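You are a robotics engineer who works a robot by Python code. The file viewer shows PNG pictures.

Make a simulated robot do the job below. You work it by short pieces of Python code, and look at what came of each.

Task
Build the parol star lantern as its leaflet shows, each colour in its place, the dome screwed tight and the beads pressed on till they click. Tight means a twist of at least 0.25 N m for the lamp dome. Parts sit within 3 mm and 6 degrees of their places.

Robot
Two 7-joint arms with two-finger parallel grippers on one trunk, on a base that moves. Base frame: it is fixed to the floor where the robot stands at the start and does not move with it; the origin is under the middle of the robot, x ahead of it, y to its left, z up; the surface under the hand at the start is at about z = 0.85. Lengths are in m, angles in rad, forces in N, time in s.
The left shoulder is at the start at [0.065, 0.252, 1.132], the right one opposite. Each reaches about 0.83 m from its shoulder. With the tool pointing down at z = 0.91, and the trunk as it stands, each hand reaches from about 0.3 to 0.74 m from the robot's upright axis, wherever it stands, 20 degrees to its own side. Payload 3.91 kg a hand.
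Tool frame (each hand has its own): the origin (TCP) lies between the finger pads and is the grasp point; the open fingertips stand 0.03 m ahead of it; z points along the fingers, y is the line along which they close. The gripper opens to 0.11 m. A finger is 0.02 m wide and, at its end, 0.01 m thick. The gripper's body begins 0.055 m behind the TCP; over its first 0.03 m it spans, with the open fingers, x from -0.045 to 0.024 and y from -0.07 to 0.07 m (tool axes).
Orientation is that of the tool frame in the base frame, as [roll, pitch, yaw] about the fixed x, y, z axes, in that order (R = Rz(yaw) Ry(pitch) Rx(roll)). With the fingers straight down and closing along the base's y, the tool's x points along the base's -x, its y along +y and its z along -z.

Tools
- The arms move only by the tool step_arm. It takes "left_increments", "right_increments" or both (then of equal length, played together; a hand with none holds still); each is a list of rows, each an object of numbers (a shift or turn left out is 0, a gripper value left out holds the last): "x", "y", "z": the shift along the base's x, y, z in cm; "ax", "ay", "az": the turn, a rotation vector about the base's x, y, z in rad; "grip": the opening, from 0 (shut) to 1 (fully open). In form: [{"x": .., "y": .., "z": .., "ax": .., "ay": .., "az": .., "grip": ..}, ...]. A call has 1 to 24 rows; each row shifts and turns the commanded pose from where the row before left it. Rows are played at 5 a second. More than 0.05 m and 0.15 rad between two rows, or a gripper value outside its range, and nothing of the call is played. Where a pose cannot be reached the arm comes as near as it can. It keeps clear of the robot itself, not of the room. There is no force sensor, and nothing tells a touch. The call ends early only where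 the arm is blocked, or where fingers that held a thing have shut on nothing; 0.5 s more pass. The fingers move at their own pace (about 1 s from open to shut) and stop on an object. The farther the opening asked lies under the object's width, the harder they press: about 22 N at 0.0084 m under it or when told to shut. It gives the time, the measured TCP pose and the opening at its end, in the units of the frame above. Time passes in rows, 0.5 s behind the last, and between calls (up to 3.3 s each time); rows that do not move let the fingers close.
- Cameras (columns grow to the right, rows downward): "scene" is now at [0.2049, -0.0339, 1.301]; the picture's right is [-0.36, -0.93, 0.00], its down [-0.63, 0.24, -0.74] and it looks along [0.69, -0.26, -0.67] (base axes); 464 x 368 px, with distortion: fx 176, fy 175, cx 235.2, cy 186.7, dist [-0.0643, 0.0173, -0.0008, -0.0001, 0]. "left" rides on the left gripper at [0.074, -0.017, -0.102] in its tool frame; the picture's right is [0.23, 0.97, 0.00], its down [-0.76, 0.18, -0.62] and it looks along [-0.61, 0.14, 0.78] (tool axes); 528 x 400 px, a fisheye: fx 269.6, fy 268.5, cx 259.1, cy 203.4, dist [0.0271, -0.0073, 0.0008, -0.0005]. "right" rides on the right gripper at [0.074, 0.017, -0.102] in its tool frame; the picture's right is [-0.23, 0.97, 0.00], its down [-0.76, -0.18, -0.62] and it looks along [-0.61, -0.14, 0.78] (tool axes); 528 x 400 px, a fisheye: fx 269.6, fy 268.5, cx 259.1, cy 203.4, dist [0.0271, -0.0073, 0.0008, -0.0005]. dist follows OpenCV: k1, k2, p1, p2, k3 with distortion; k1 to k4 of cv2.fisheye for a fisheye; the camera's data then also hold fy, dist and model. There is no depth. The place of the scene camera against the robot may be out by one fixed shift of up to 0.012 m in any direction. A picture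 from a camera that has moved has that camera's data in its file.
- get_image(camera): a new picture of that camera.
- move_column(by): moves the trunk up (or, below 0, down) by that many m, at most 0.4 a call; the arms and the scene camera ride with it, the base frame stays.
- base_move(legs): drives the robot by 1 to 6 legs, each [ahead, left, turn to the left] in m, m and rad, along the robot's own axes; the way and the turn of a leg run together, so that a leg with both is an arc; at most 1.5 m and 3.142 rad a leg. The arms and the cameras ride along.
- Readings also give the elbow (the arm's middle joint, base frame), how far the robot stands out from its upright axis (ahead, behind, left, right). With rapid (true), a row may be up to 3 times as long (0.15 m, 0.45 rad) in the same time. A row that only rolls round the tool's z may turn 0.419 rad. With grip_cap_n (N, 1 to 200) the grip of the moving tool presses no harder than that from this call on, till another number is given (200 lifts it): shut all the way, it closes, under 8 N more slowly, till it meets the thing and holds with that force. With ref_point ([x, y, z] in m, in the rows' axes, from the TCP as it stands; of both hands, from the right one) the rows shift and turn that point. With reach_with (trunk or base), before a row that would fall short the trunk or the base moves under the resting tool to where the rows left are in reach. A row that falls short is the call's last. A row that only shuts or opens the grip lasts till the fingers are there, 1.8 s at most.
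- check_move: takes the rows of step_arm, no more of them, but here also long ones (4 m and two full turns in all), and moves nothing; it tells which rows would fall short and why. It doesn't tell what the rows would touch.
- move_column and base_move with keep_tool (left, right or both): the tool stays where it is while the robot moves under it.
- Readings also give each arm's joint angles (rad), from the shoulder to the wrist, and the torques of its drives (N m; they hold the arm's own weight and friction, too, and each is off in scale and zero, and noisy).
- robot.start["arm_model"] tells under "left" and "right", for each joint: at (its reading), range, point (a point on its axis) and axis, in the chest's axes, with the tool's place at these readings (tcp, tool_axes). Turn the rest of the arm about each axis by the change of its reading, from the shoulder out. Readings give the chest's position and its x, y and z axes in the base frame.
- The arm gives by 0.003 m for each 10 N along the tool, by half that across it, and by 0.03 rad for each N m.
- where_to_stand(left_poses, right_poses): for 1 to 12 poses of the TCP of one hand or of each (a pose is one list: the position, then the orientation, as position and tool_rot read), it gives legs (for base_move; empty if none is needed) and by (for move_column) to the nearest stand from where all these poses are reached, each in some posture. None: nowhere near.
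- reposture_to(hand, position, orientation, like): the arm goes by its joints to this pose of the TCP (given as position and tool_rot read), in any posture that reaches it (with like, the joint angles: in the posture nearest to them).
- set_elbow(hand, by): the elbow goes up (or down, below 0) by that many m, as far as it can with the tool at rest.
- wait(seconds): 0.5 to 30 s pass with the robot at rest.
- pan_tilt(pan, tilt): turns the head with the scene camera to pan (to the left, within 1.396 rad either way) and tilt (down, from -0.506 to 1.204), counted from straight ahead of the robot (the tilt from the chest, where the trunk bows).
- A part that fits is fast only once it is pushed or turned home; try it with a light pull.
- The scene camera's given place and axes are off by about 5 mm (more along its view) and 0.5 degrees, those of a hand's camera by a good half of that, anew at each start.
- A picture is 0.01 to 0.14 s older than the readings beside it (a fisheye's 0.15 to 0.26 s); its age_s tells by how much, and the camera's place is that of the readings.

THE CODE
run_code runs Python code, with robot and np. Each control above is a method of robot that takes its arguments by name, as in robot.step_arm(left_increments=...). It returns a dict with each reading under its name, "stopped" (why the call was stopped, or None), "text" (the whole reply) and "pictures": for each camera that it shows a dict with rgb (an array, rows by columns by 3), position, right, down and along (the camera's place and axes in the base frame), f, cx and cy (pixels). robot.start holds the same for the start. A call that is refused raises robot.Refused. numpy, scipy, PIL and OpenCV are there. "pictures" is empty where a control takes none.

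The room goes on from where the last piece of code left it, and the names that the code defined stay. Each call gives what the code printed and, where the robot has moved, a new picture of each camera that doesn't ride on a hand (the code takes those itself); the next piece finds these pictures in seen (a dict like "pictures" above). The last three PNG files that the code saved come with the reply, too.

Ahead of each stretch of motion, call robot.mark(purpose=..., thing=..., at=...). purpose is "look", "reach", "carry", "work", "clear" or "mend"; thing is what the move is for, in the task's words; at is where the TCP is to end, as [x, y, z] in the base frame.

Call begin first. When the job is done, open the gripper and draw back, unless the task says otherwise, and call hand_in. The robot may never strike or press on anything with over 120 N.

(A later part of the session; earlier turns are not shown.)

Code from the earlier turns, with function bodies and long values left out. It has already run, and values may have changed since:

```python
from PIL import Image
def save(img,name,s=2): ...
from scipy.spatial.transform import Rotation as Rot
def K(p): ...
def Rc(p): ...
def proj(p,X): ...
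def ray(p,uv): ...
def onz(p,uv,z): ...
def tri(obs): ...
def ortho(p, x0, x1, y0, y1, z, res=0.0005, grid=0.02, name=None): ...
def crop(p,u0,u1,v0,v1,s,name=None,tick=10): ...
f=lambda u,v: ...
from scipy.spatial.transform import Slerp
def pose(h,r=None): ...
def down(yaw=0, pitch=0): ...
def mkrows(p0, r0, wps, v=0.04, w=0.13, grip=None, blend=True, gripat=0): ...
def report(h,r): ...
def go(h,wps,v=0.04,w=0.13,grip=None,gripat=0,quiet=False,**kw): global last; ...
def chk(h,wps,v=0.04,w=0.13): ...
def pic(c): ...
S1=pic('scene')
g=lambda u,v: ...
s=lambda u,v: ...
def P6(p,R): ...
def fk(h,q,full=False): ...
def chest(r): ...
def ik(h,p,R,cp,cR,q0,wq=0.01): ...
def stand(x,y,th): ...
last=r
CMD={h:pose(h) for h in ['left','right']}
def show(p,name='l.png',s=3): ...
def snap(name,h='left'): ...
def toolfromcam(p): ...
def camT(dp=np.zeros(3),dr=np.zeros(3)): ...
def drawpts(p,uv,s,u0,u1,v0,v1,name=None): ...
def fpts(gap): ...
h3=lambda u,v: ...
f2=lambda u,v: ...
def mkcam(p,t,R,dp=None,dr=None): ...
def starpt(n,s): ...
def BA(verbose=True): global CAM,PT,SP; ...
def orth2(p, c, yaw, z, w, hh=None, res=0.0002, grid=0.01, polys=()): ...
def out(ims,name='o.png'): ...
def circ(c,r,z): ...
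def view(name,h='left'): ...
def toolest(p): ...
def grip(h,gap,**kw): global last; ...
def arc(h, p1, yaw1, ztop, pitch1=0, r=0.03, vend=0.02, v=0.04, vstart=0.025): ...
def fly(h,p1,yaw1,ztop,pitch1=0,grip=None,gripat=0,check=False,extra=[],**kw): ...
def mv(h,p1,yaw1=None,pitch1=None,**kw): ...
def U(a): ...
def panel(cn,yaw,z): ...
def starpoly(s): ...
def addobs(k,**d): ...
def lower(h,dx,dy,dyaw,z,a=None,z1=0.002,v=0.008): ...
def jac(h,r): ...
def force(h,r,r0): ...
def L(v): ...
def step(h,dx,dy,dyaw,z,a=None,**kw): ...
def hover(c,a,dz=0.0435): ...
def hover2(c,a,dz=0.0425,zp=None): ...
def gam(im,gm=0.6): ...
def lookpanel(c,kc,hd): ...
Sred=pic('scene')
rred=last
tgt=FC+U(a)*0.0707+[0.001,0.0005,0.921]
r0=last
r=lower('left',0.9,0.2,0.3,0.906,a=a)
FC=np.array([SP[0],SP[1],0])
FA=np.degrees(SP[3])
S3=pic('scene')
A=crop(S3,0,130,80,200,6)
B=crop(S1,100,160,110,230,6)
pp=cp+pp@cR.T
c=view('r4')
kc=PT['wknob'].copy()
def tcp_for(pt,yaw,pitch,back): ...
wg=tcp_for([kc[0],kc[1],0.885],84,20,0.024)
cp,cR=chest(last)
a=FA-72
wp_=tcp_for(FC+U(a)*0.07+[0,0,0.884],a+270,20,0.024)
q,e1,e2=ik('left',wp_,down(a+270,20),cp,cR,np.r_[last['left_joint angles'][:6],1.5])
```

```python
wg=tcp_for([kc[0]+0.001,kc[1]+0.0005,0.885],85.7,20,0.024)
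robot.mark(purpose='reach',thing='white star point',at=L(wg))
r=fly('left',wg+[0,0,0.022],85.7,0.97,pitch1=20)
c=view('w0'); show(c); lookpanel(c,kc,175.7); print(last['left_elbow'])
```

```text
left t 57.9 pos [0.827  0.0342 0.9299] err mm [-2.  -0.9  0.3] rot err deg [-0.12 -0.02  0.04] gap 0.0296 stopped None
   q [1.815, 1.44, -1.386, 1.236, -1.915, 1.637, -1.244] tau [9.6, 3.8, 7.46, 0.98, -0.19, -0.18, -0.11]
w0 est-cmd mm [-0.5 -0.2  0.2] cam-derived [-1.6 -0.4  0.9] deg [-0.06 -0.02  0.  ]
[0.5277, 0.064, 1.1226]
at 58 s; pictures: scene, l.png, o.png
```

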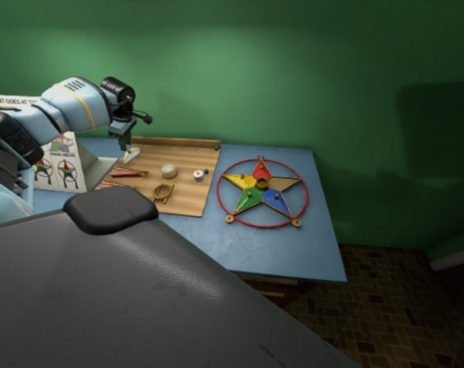

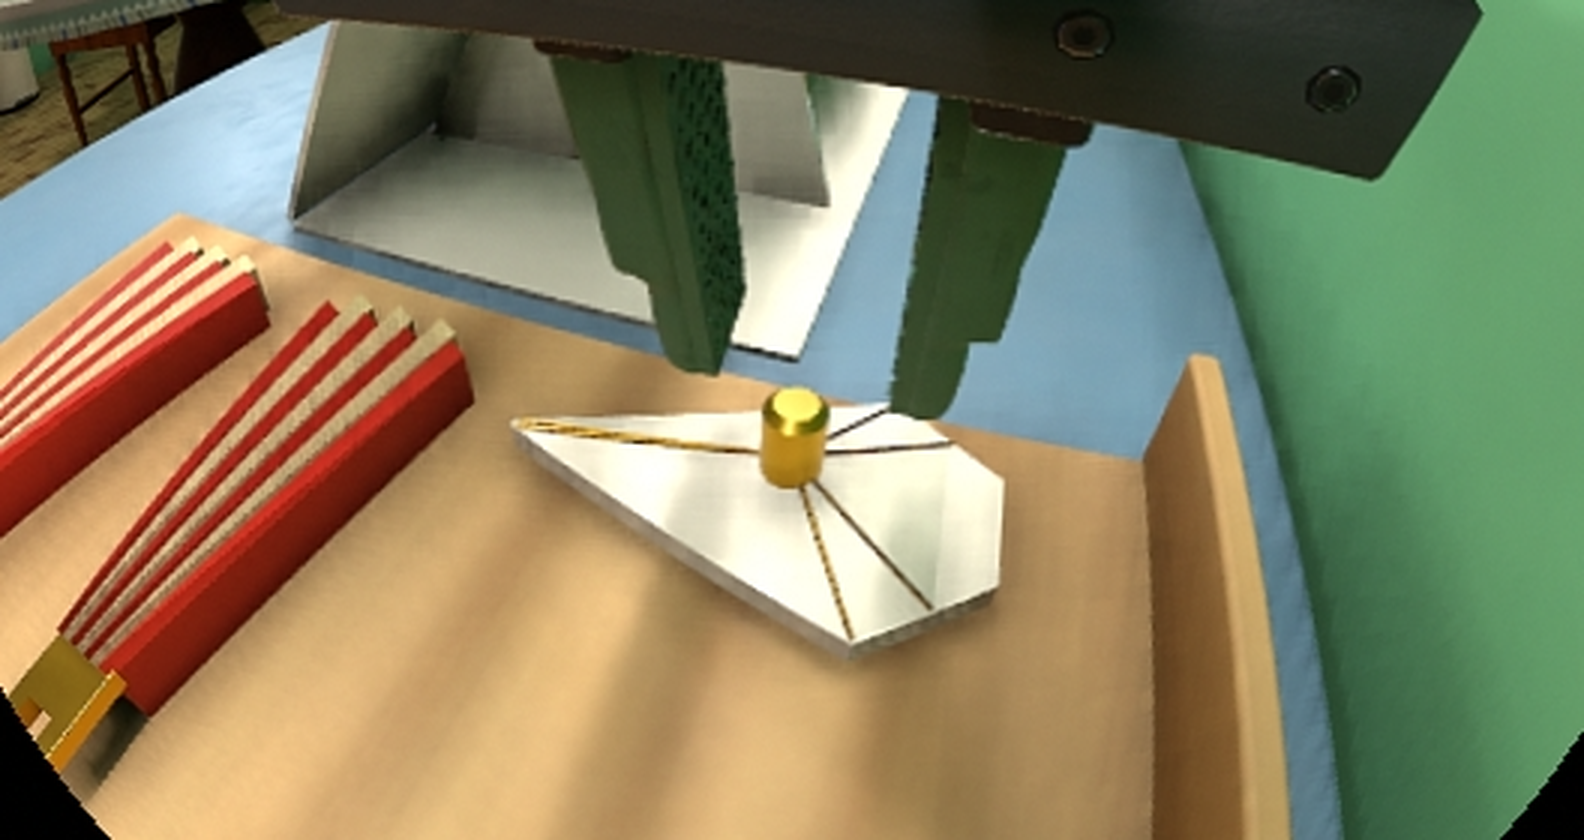

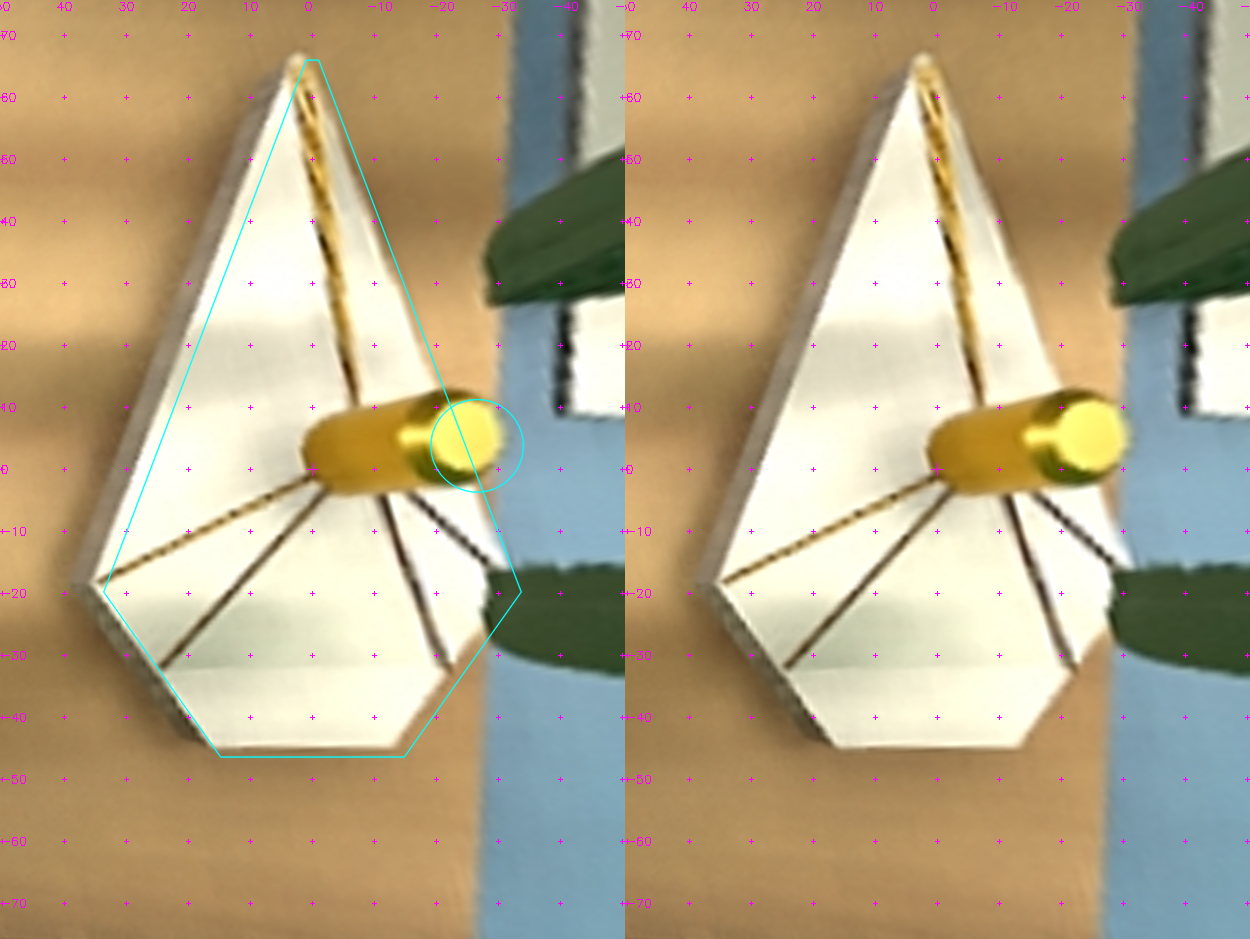

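```python
addobs('w0',wknob=(797,403),wtip=(514,424))
step('left',1.9,1.3,0.1,0.908,a=175.7,v=0.015)
grip('left',0)
c1=view('w1'); lookpanel(c1,kc,175.7)
import shutil; shutil.copy('o.png','a.png')
a=FA-72; tgt=tcp_for(FC+U(a)*0.0707+[0.0007,0.0005,0.8985],a+270,20,0.024)
robot.mark(purpose='carry',thing='white star point',at=L(tgt-[0,0,0.015]))
r=fly('left',tgt,a+270,0.975,pitch1=20)
c=view('w2'); show(c); hover2(c,a,0.043)
```

```text
left t 58.8 pos [0.825  0.0327 0.9083] err mm [-2.  -1.2  0.3] rot err deg [-0.12  0.04 -0.15] gap 0.0296 stopped None
   q [1.772, 1.438, -1.401, 1.241, -1.901, 1.585, -1.22] tau [9.41, 4.97, 7.73, 1.05, -0.23, -0.16, -0.09]
left t 59.3 pos [0.8249 0.0328 0.9084] err mm [-2.1 -1.1  0.4] rot err deg [-0.12  0.04 -0.15] gap 0.0115 stopped None
   q [1.772, 1.438, -1.401, 1.241, -1.901, 1.585, -1.22] tau [9.82, 4.28, 7.51, 0.45, -0.26, -0.1, -0.12]
w1 est-cmd mm [-0.4 -0.4  0.2] cam-derived [-0.5 -1.6  1.2] deg [-0.07  0.05 -0.16]
left t 63.8 pos [ 0.6758 -0.5437  0.9226] err mm [-2.  -2.8  1.5] rot err deg [-0.34 -0.09 -0.14] gap 0.0115 stopped None
   q [2.011, 0.436, -1.613, 1.044, -1.22, 1.545, 1.44] tau [21.81, -0.32, 7.14, 1.07, 0.39, -0.18, -0.13]
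w2 est-cmd mm [-0.5 -0.9  0.4] cam-derived [-1.6 -3.1  1.3] deg [-0.31 -0.04 -0.09]
at 64 s; pictures: scene, a.png, l.png, o.png
```

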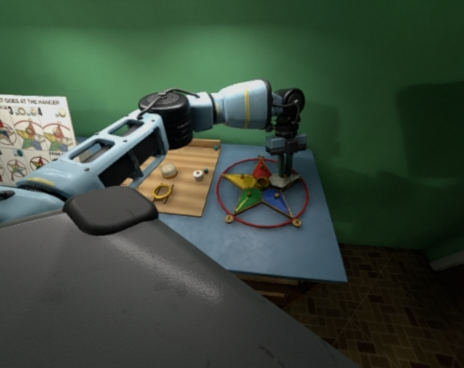

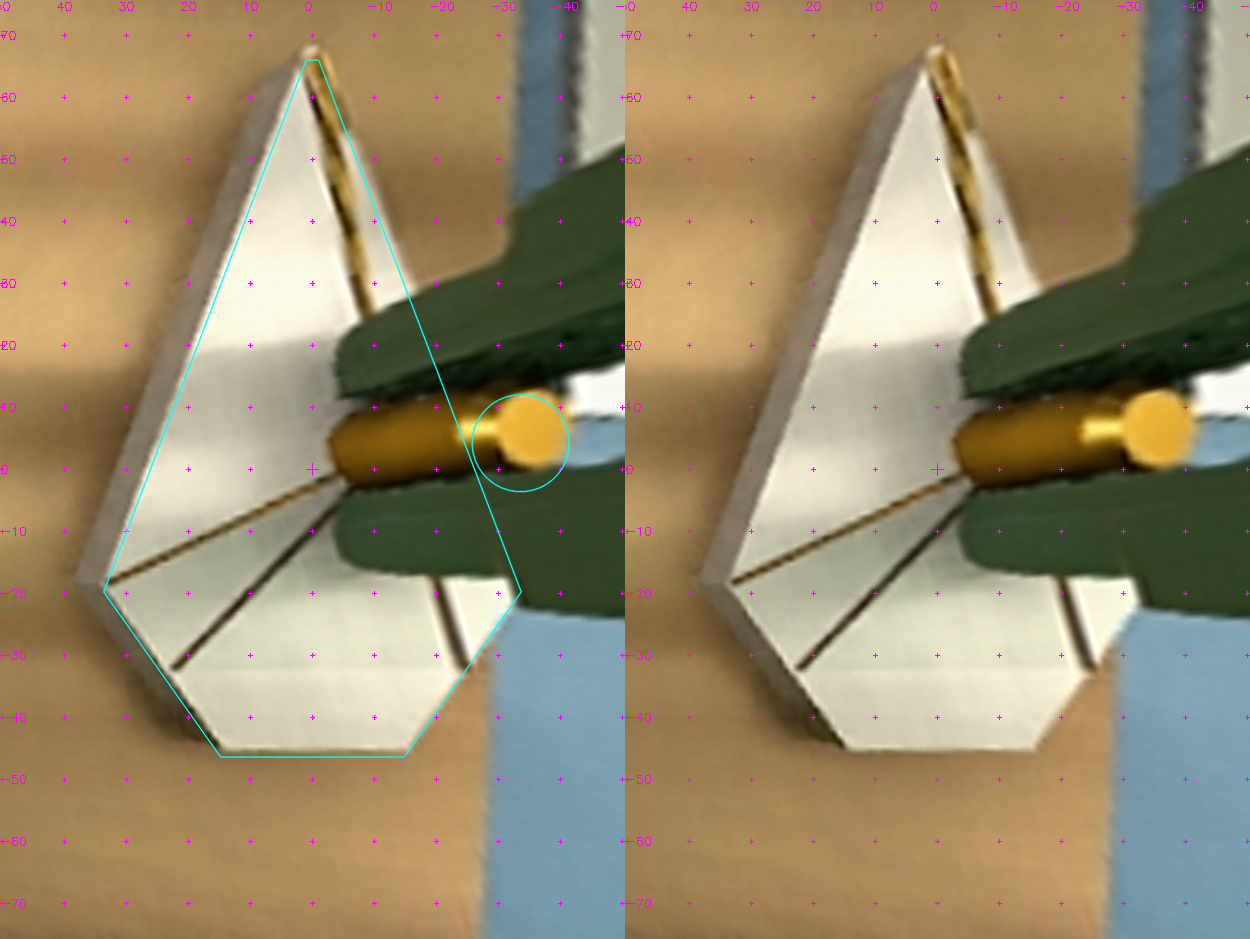

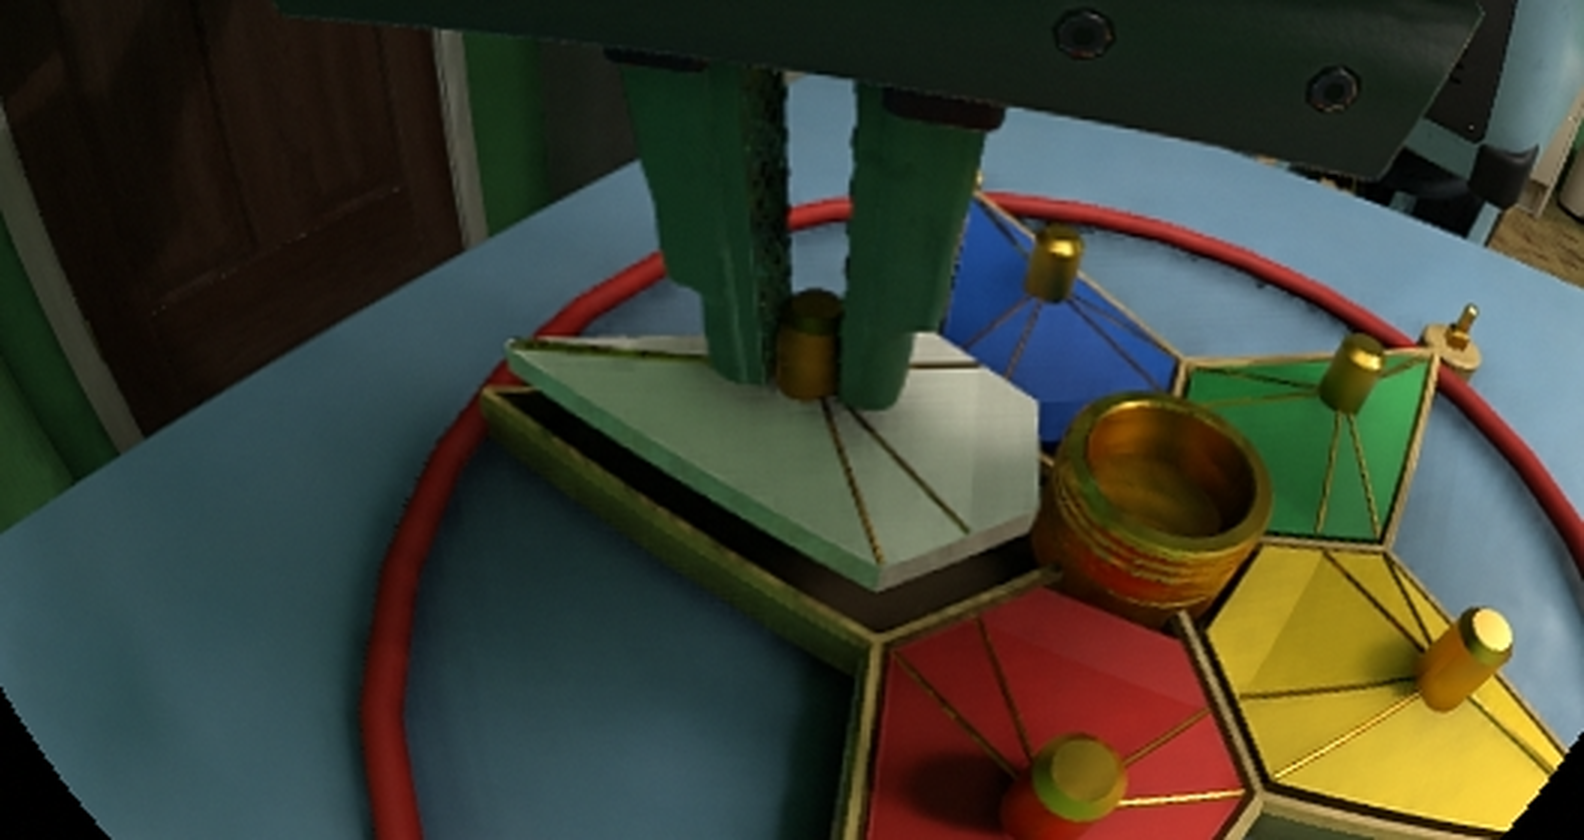

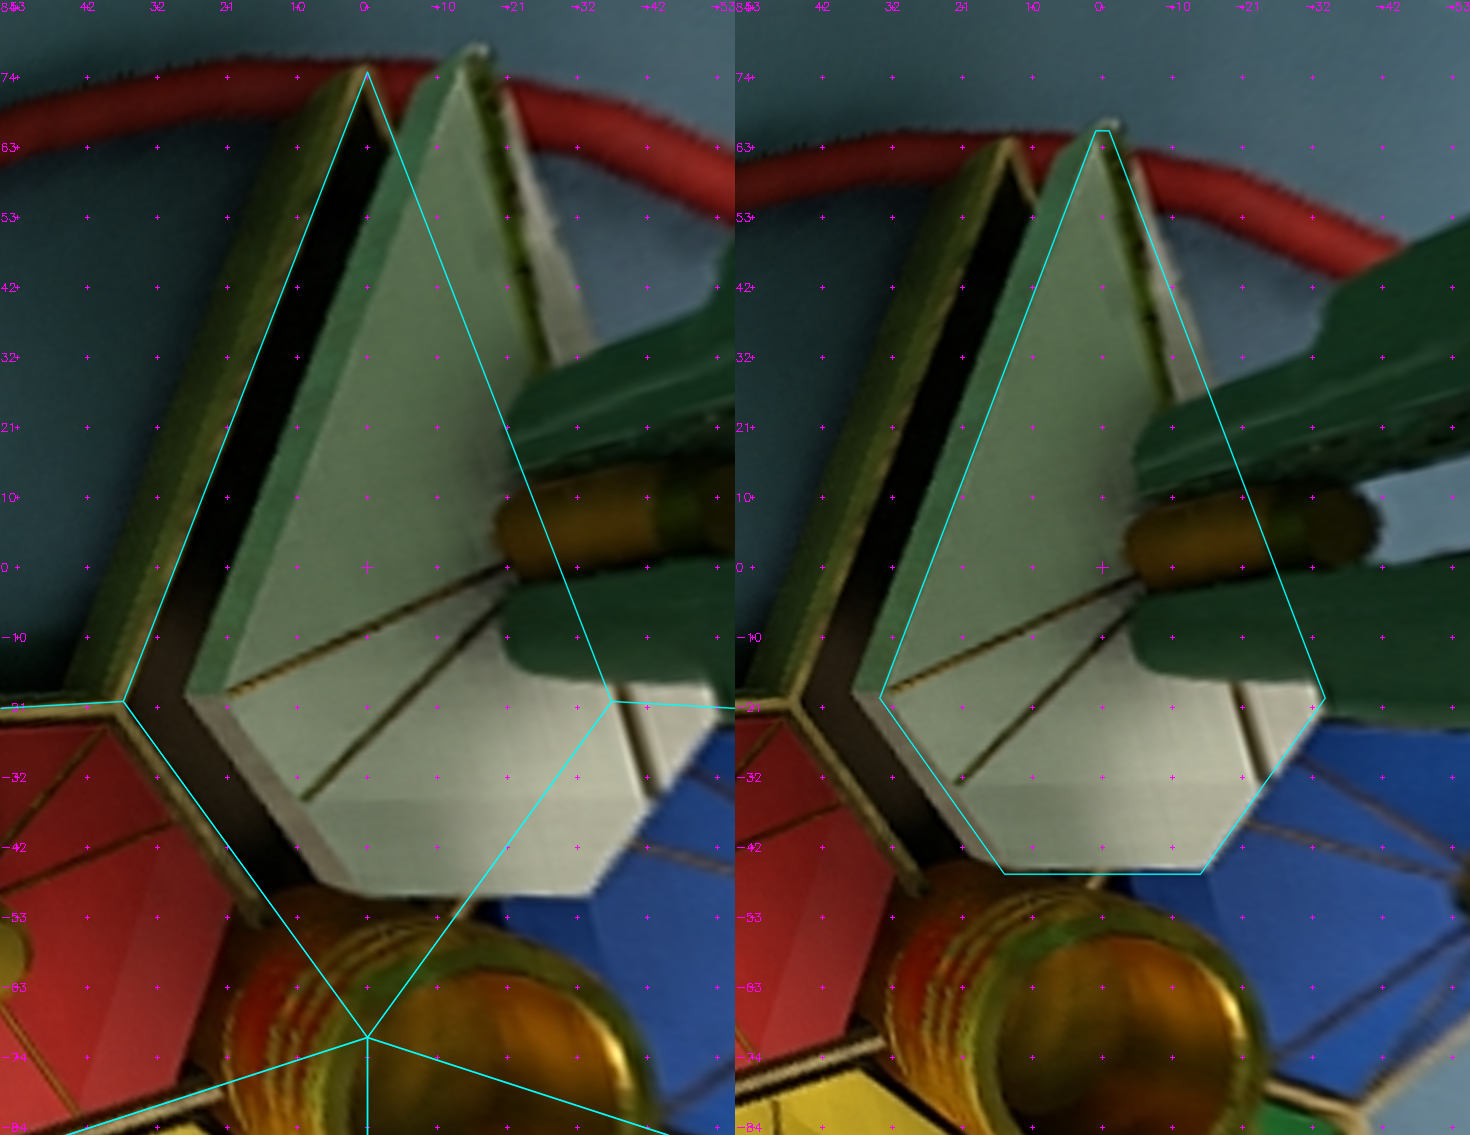

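```python
r0=last
r=lower('left',-0.7,1.0,0.0,0.9135,a=a); force('left',r,r0)
c=view('w3'); hover2(c,a,0.043)
```

```text
left t 64.9 pos [ 0.6759 -0.5414  0.9144] err mm [-2.7 -1.5  0.9] rot err deg [-0.34 -0.09 -0.14] gap 0.0115 stopped None
   q [1.998, 0.44, -1.616, 1.044, -1.225, 1.536, 1.431] tau [21.71, 0.12, 7.32, 1.39, 0.45, -0.24, -0.08]
force by tool N [-0.1 -0.1  0.1] dtau [-0.1   0.44  0.18  0.32  0.06 -0.06  0.05]
w3 est-cmd mm [-0.6 -0.5  0.4] cam-derived [-1.3 -1.7  2. ] deg [-0.25 -0.04 -0.12]
at 65 s; pictures: scene, o.png
```

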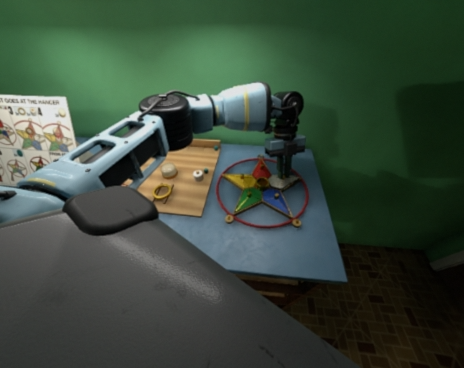

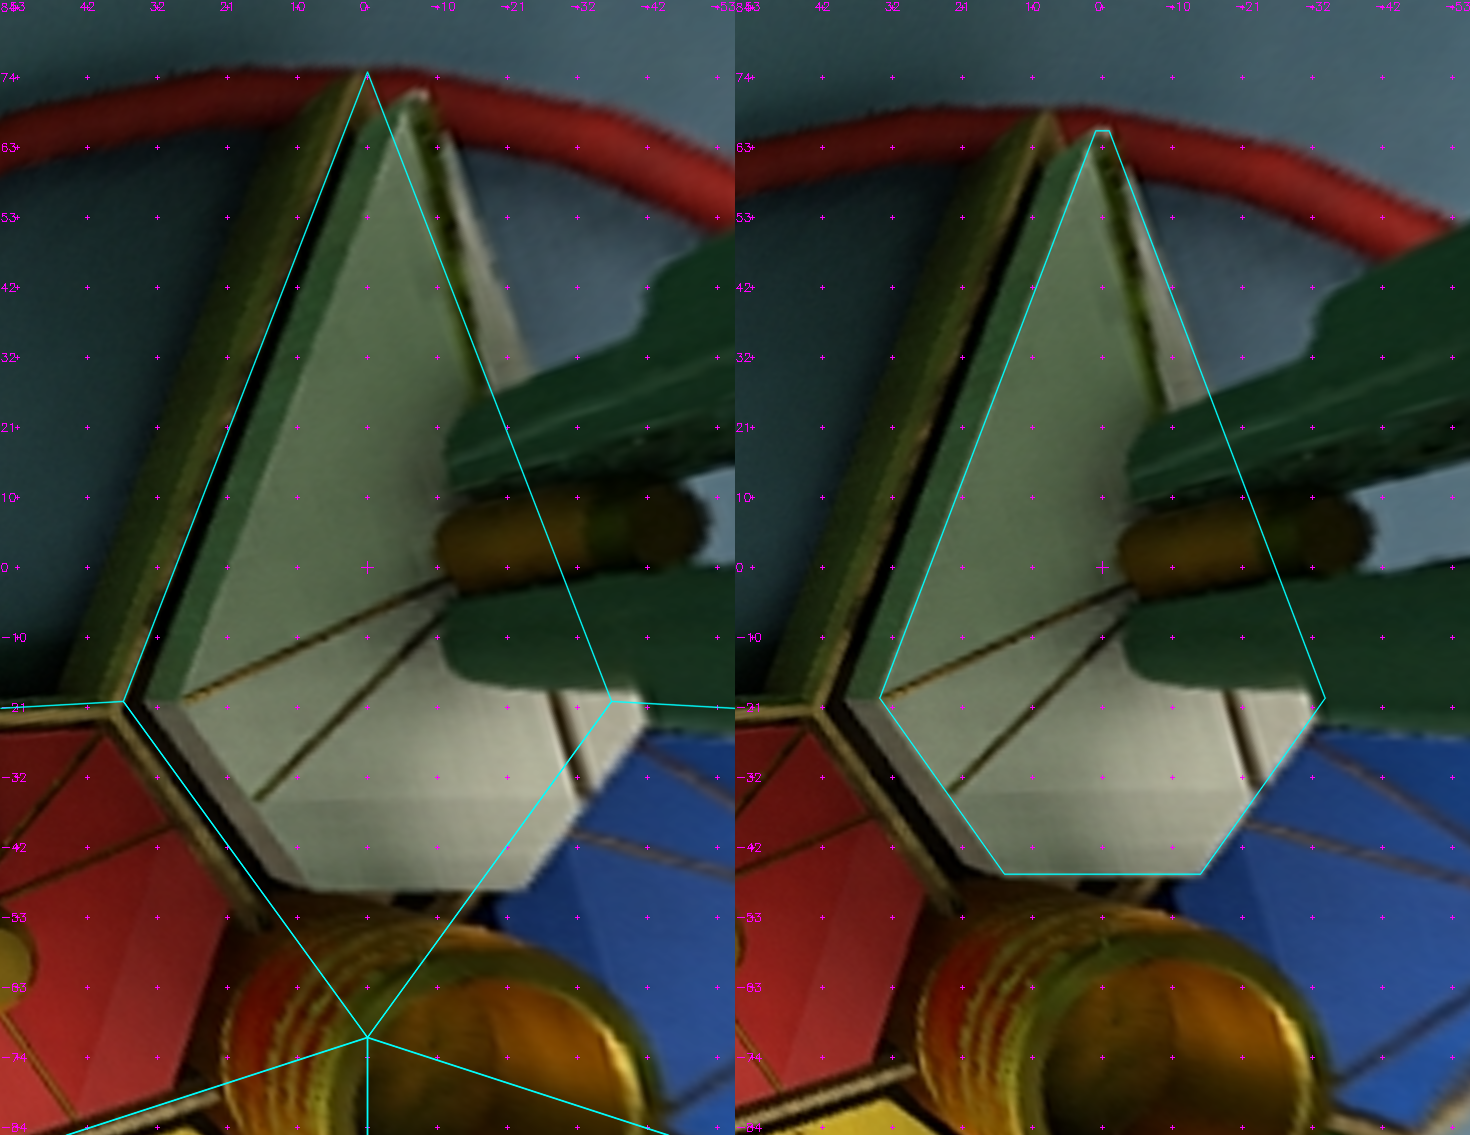

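```python
r=lower('left',-0.2,0.4,0.0,0.9062,a=a,z1=0.001); force('left',r,r0)
c=view('w4'); show(c)
addobs('w2',RW=(875,638),RY=(1256,794),YG=(1389,547),GB=(1182,362),G=(1436,353),W=(485,393),pegL=(1453,349))
BA(False); FC=np.array([SP[0],SP[1],0]); FA=np.degrees(SP[3])
def grid(ims,n,name):
    ims=list(ims)
    while len(ims)%n: ims.append(np.zeros_like(ims[0]))
    Image.fromarray(np.vstack([np.hstack(ims[i:i+n]) for i in range(0,len(ims),n)])).save(name)
grid([orth2(CAM[k],(0.622,-0.151),0,0.872,0.04) for k in ('f0','g0','g1','b0')]+[orth2(CAM[k],FC,0,0.886,0.04) for k in ('f0','g3','b2','w2')]+[orth2(CAM[k],PT['flame'],0,0.883,0.04) for k in ('f0','g0','g3','r2')],4,'o.png')
```

```text
left t 66.0 pos [ 0.6769 -0.5419  0.9074] err mm [-2.1 -2.3  1.2] rot err deg [-0.24 -0.06 -0.17] gap 0.0115 stopped None
   q [1.988, 0.438, -1.618, 1.038, -1.23, 1.527, 1.426] tau [21.49, -0.87, 6.46, 1.08, 0.32, -0.09, -0.15]
force by tool N [-0.4  0.2 -1.1] dtau [-0.32 -0.55 -0.68  0.01 -0.07  0.09 -0.02]
w4 est-cmd mm [-0.6 -0.6  0.4] cam-derived [-2.  -2.1  1.7] deg [-0.18 -0.02 -0.14]
rms 0.8783860725017115 dp [0.0004 0.0015 0.0021] [0.0003 0.0002 0.0005] dr [-0.004  -0.0068  0.0014] [0.0009 0.0016 0.0011] fing [ 0.0011 -0.0001 -0.0004] 
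star [ 0.6525 -0.4745  0.8631 -0.0747  0.1448  0.0623] [0.0003 0.0003 0.0007 0.0013 0.0003 0.0002]
at 66 s; pictures: scene, l.png, o.png
```

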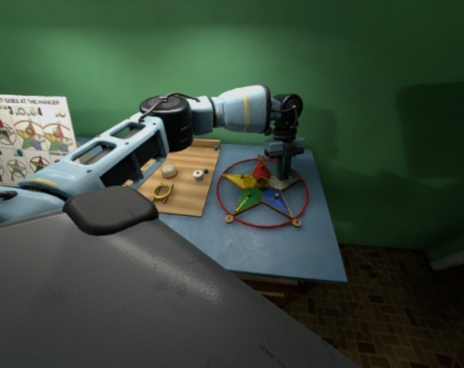

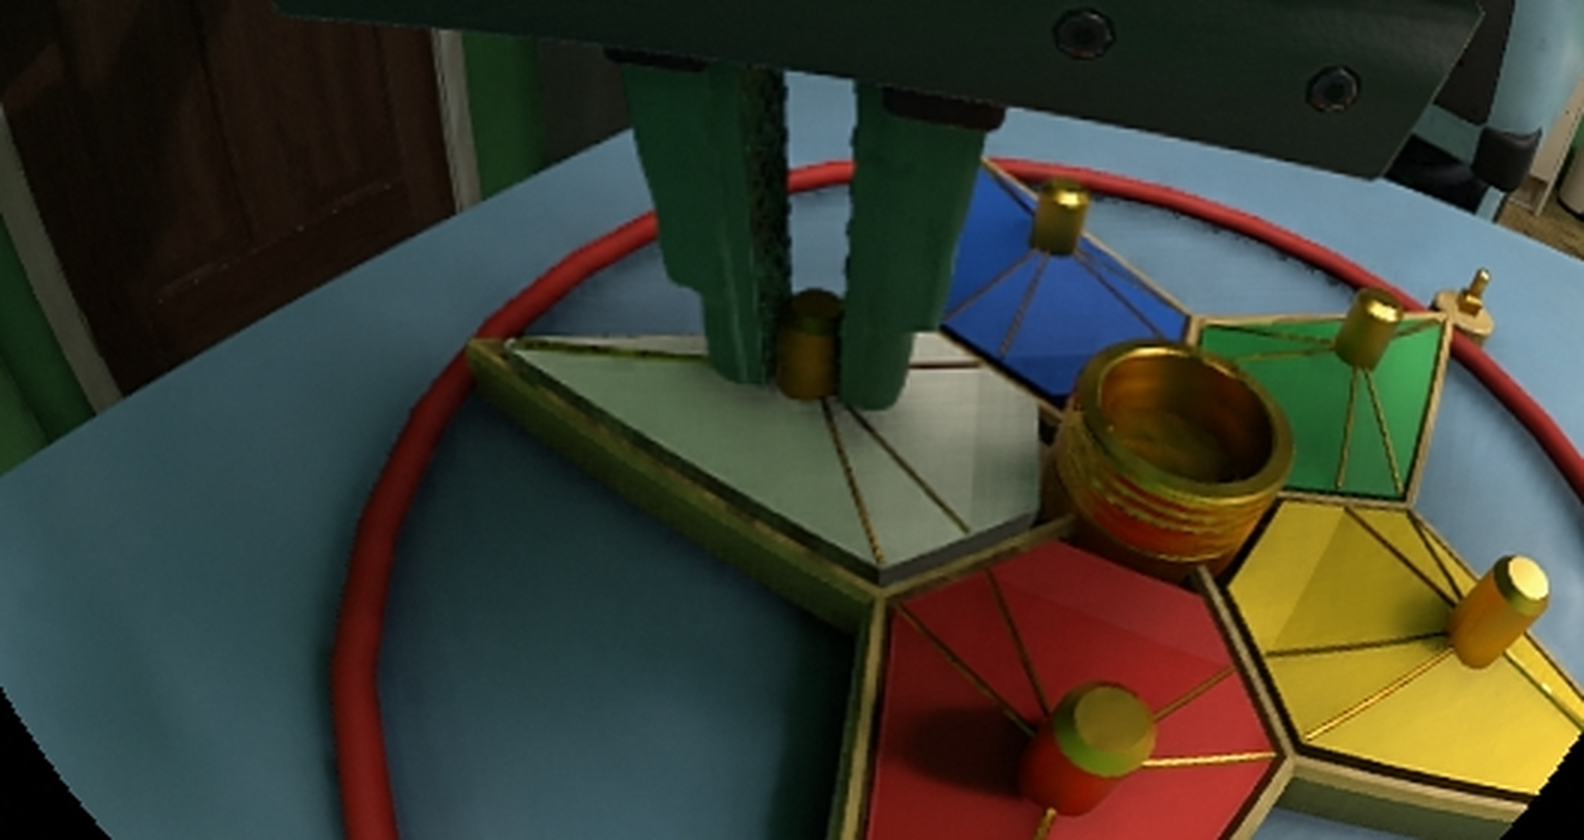

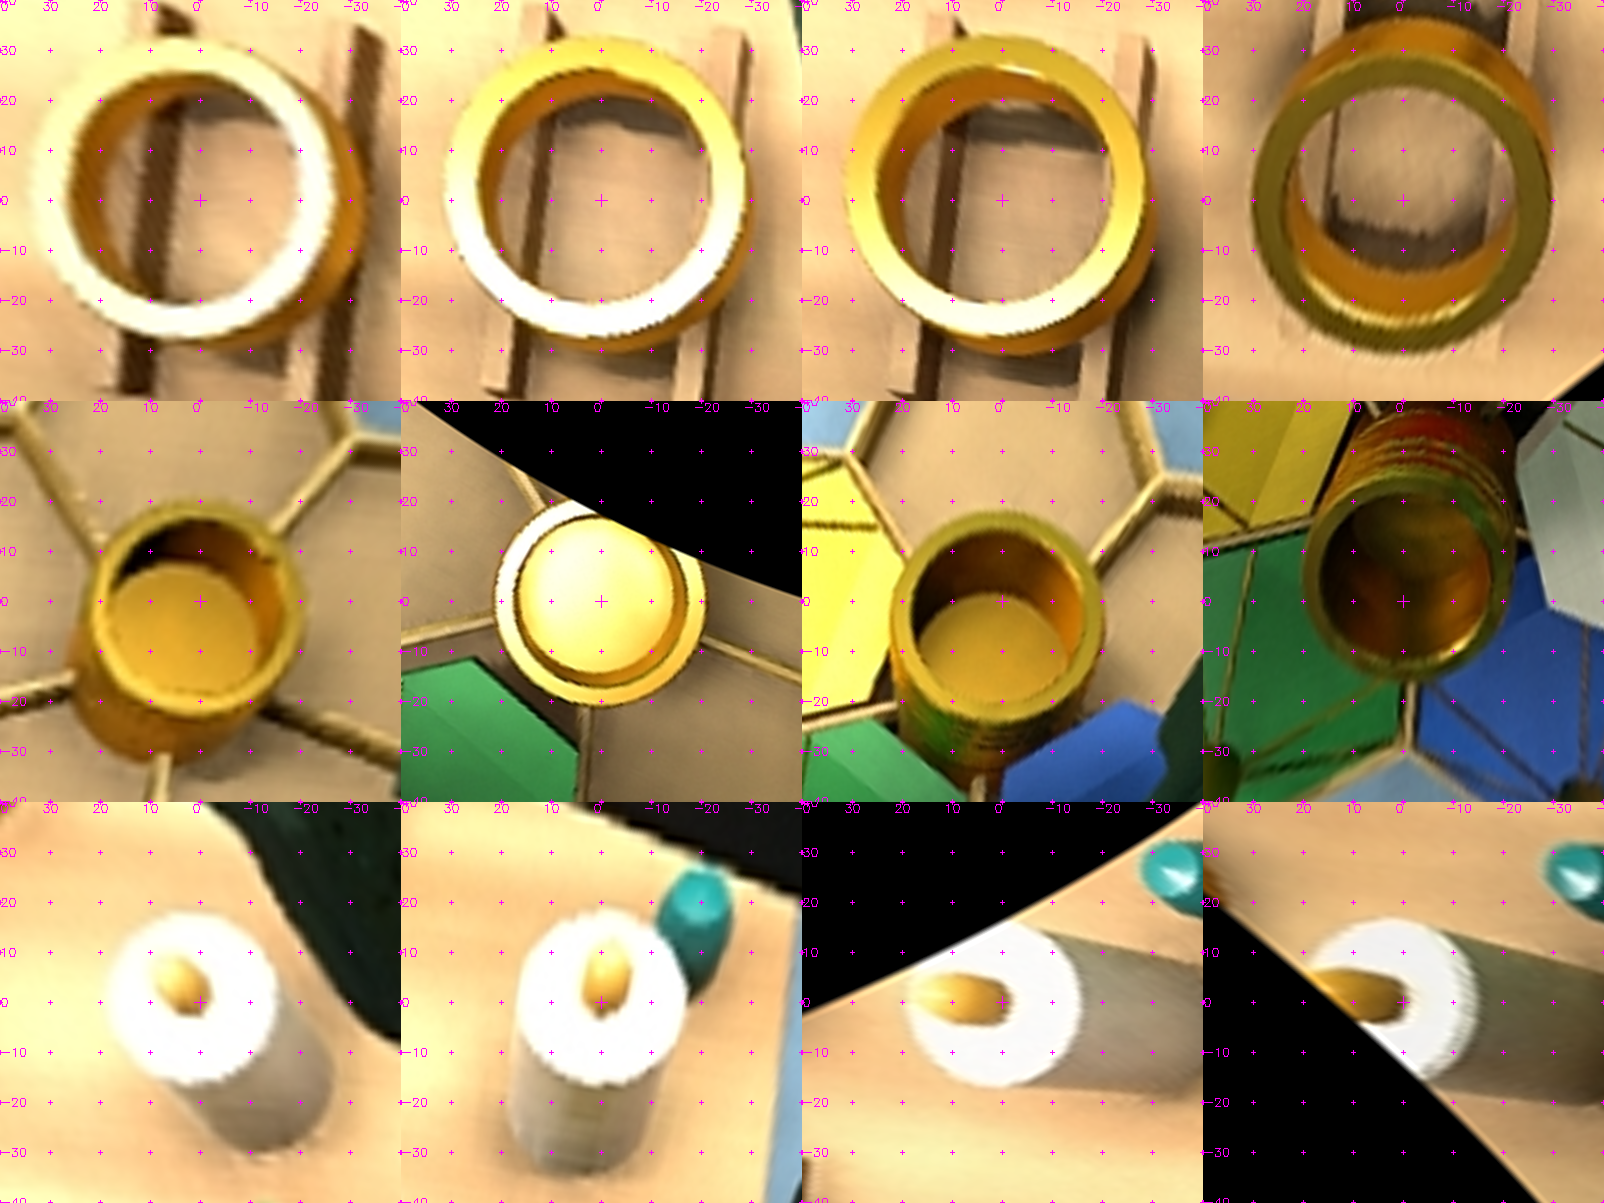

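```python
robot.mark(purpose='clear',thing='white star point',at=L(CMD['left'][0]+[0,0,0.05]))
grip('left',0.03)
c=view('w5'); show(c,'a.png')
rc=np.array([0.6235,-0.150,0])
robot.mark(purpose='reach',thing='gold ring',at=L(rc+[0,0,0.896]))
r=fly('left',rc+[0.0005,0.0005,0.925],175,0.965,grip=0.08,gripat=4)
c=view('k0'); show(c)
out([orth2(c,rc,0,0.873,0.05,res=0.000125,polys=[circ(rc,.030,.873),circ(rc,.0233,.873)])])
```

```text
left t 66.5 pos [ 0.6768 -0.542   0.9074] err mm [-2.2 -2.4  1.2] rot err deg [-0.24 -0.06 -0.17] gap 0.0299 stopped None
   q [1.988, 0.436, -1.618, 1.038, -1.23, 1.527, 1.426] tau [21.71, 0.29, 7.16, 1.29, 0.4, -0.26, -0.1]
w5 est-cmd mm [-0.6 -0.7  0.4] cam-derived [-2.1 -2.2  1.7] deg [-0.16 -0.03 -0.15]
left t 69.8 pos [ 0.6209 -0.1509  0.9254] err mm [-3.1 -1.4  0.4] rot err deg [ 0.08 -0.18 -0.27] gap 0.0797 stopped None
   q [2.056, 1.688, -1.642, 2.218, -1.609, 1.525, 1.054] tau [4.99, 0.01, 7.62, 1.31, -0.01, -0.33, -0.04]
k0 est-cmd mm [-0.8 -0.5  0.3] cam-derived [-2.  -2.2  1.7] deg [ 0.04 -0.09 -0.21]
at 70 s; pictures: scene, a.png, l.png, o.png
```

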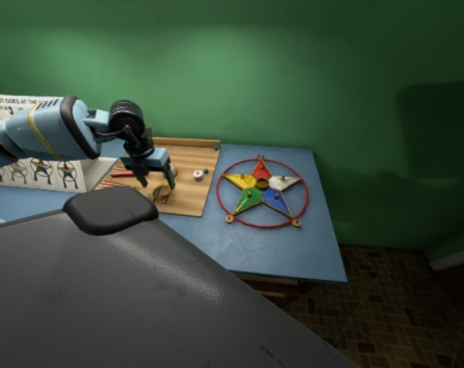

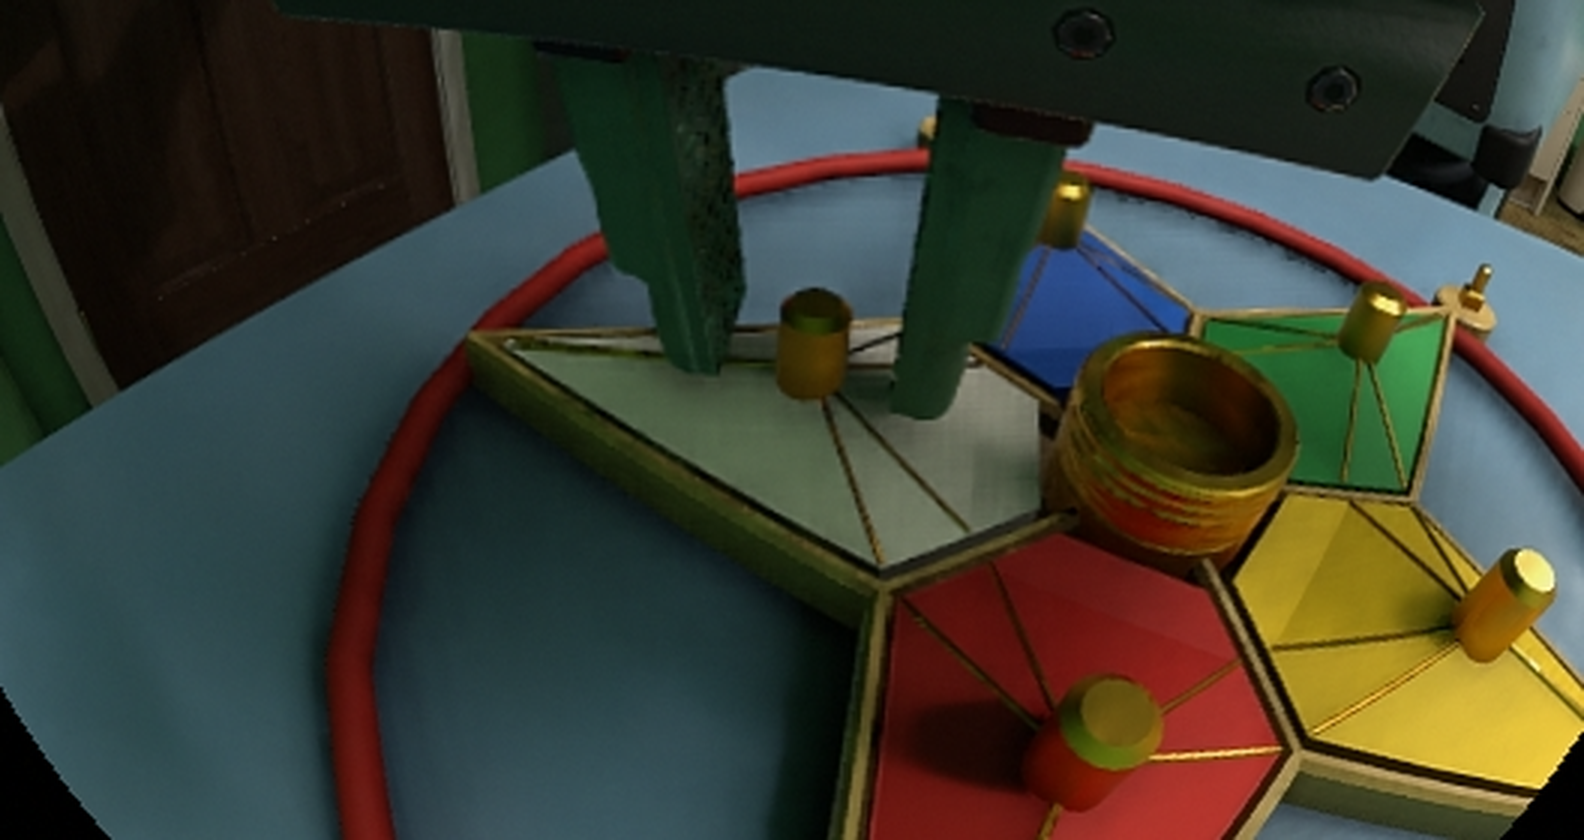

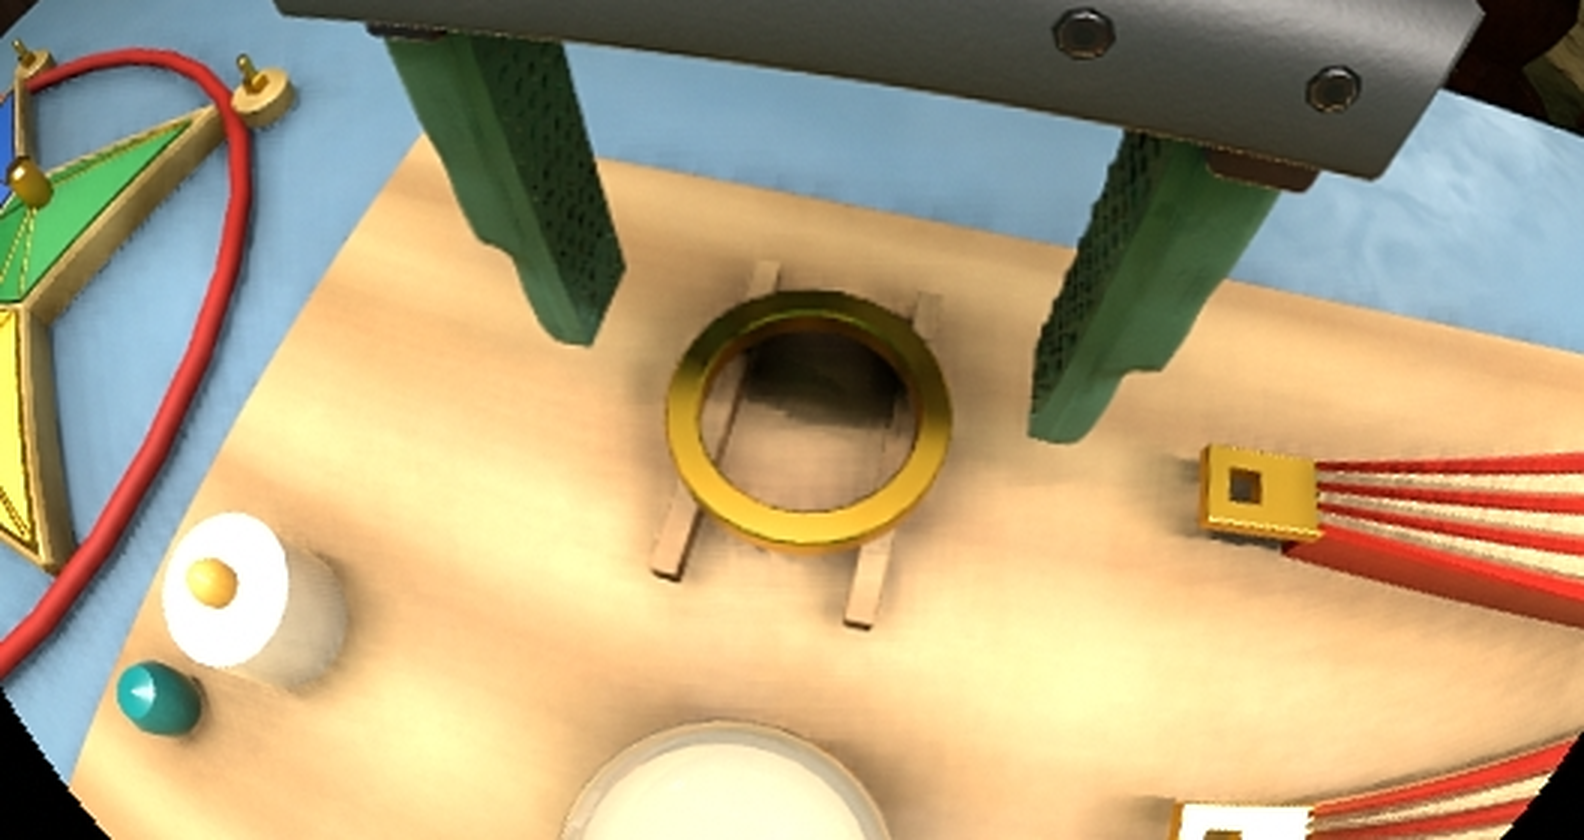

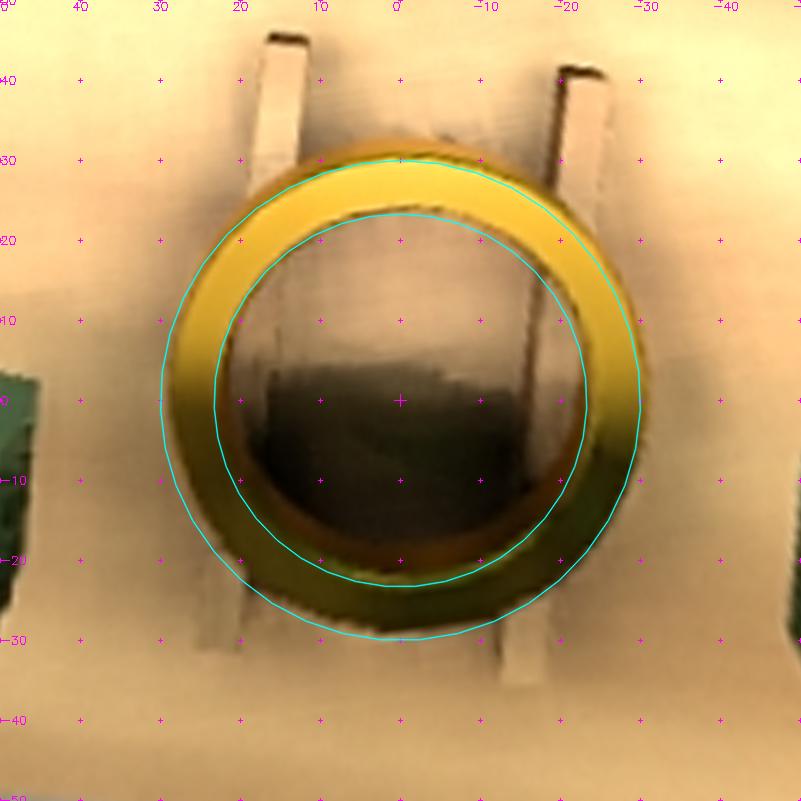

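```python
c2=view('k0b'); print(c2['age_s'],c['age_s'])
out([orth2(k,rc,0,0.873,0.045,res=0.000125,polys=[circ(rc,.030,.873),circ(rc,.0233,.873)]) for k in (c,c2)])
print(robot.get_image(camera='left')['text'])
```

```text
k0b est-cmd mm [-0.8 -0.5  0.3] cam-derived [-2.  -2.2  1.7] deg [ 0.04 -0.09 -0.21]
0.166 0.166
taken
at 70 s; pictures: o.png
```

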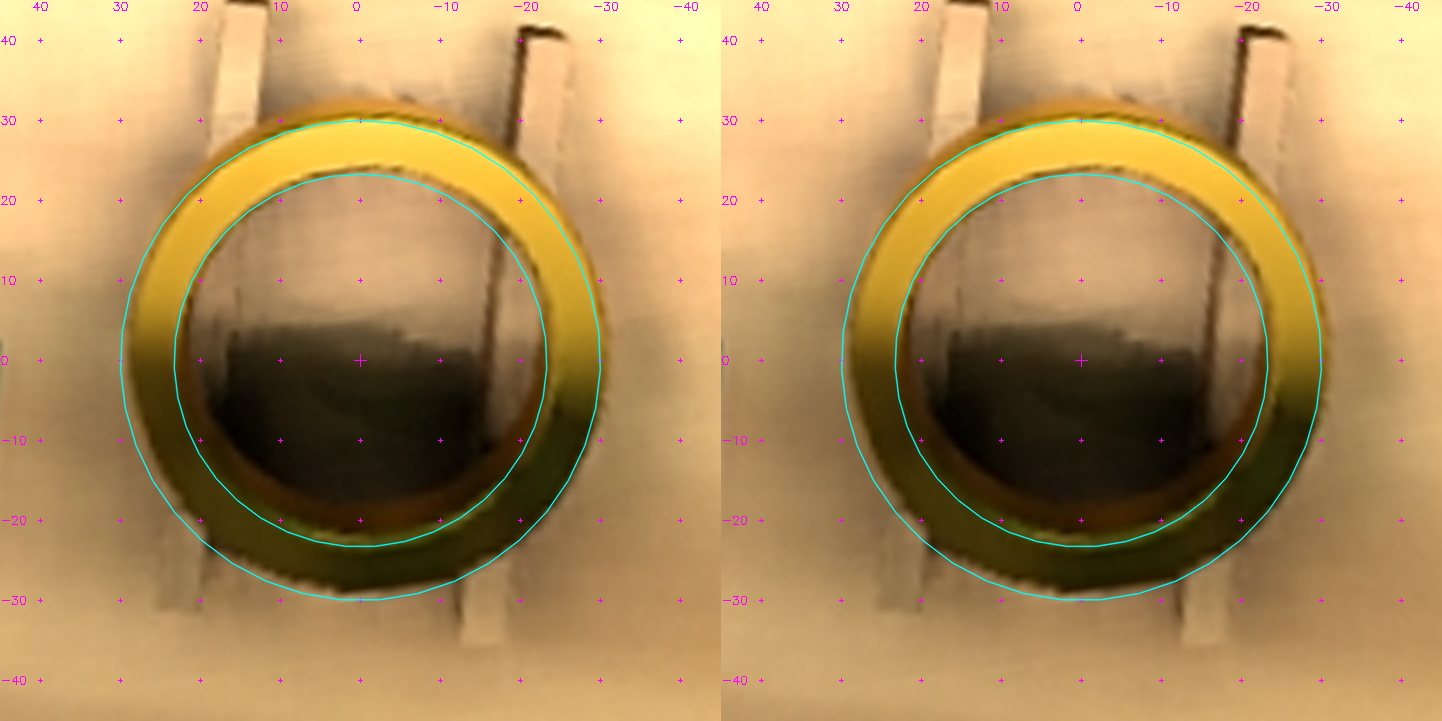

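```python
def mkrows(p0,r0,wps,v=0.04,w=0.13,grip=None,blend=True,gripat=0):
    ps=[np.array(p0,float)]+[np.array(a[0],float) for a in wps]; rs=[r0]
    for a in wps: rs.append(a[1] if a[1] is not None else rs[-1])
    T=[0]
    for i in range(len(wps)):
        vv=wps[i][2] if len(wps[i])>2 else v
        T.append(T[-1]+max(np.linalg.norm(ps[i+1]-ps[i])/vv,(rs[i+1]*rs[i].inv()).magnitude()/w,1e-3))
    T=np.array(T); sl=Slerp(T,Rot.concatenate(rs)); ps=np.array(ps)
    n=max(int(np.ceil(T[-1]-1.15)),0)
    wt=np.r_[0.5,np.ones(n),0.55,0.1]
    ts=np.clip(np.r_[0,np.cumsum(wt)]/wt.sum()*T[-1],0,T[-1])
    pp=np.stack([np.interp(ts,T,ps[:,k]) for k in range(3)],1); rr=sl(ts); rows=[]
    for i in range(len(ts)-1):
        d=(pp[i+1]-pp[i])*100; a=(rr[i+1]*rr[i].inv()).as_rotvec()
        rows.append(dict(x=float(d[0]),y=float(d[1]),z=float(d[2]),ax=float(a[0]),ay=float(a[1]),az=float(a[2])))
    if grip is not None: rows[min(gripat,len(rows)-1)]['grip']=float(np.clip(grip/0.11,0,1))
    return rows,ps[-1],rs[-1]
OFF=np.array([0.0008,0.0006,0])
mv('left',np.array([0.6246,-0.1508,0.896])+OFF,v=0.02)
grip('left',0.04)
c1=view('k1')
robot.mark(purpose='carry',thing='gold ring',at=L(FC+[0,0,0.897]))
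r=fly('left',FC+OFF+[0,0,0.9195],175,0.955)
c=view('k2'); show(c)
zr=c['T'][2]-0.0233
out([orth2(c,FC,175,0.8815,0.04,res=0.0001,polys=[circ(FC,.0216,.8815),circ(FC,.0176,.8815)]),orth2(c,FC,175,zr,0.04,res=0.0001,polys=[circ(FC,.0297,zr),circ(FC,.0228,zr)])])
```

```text
left t 70.8 pos [ 0.6228 -0.1525  0.8972] err mm [-2.6 -2.3  1.2] rot err deg [ 0.09 -0.07 -0.16] gap 0.0797 stopped None
   q [1.998, 1.67, -1.686, 2.204, -1.663, 1.44, 1.061] tau [5.51, 0.79, 7.35, 1.24, -0.01, -0.32, -0.12]
left t 71.6 pos [ 0.6228 -0.1523  0.8972] err mm [-2.6 -2.1  1.2] rot err deg [ 0.08 -0.18 -0.16] gap 0.059 stopped None
   q [1.998, 1.67, -1.684, 2.204, -1.663, 1.44, 1.061] tau [5.94, 0.82, 7.44, 1.66, 0.06, -0.28, -0.16]
k1 est-cmd mm [-0.7 -0.7  0.5] cam-derived [-2.3 -2.4  1.8] deg [ 0.02 -0.08 -0.08]
left t 74.7 pos [ 0.6513 -0.4759  0.9205] err mm [-2. -2.  1.] rot err deg [ 0.08 -0.18 -0.16] gap 0.059 stopped None
   q [2.059, 0.672, -1.672, 1.618, -1.56, 1.48, 1.464] tau [18.68, -0.69, 8.15, 0.38, 0.0, -0.23, -0.11]
k2 est-cmd mm [-0.7 -0.8  0.3] cam-derived [-2.3 -3.4  1.2] deg [ 0.05 -0.1  -0.13]
at 75 s; pictures: scene, l.png, o.png
```

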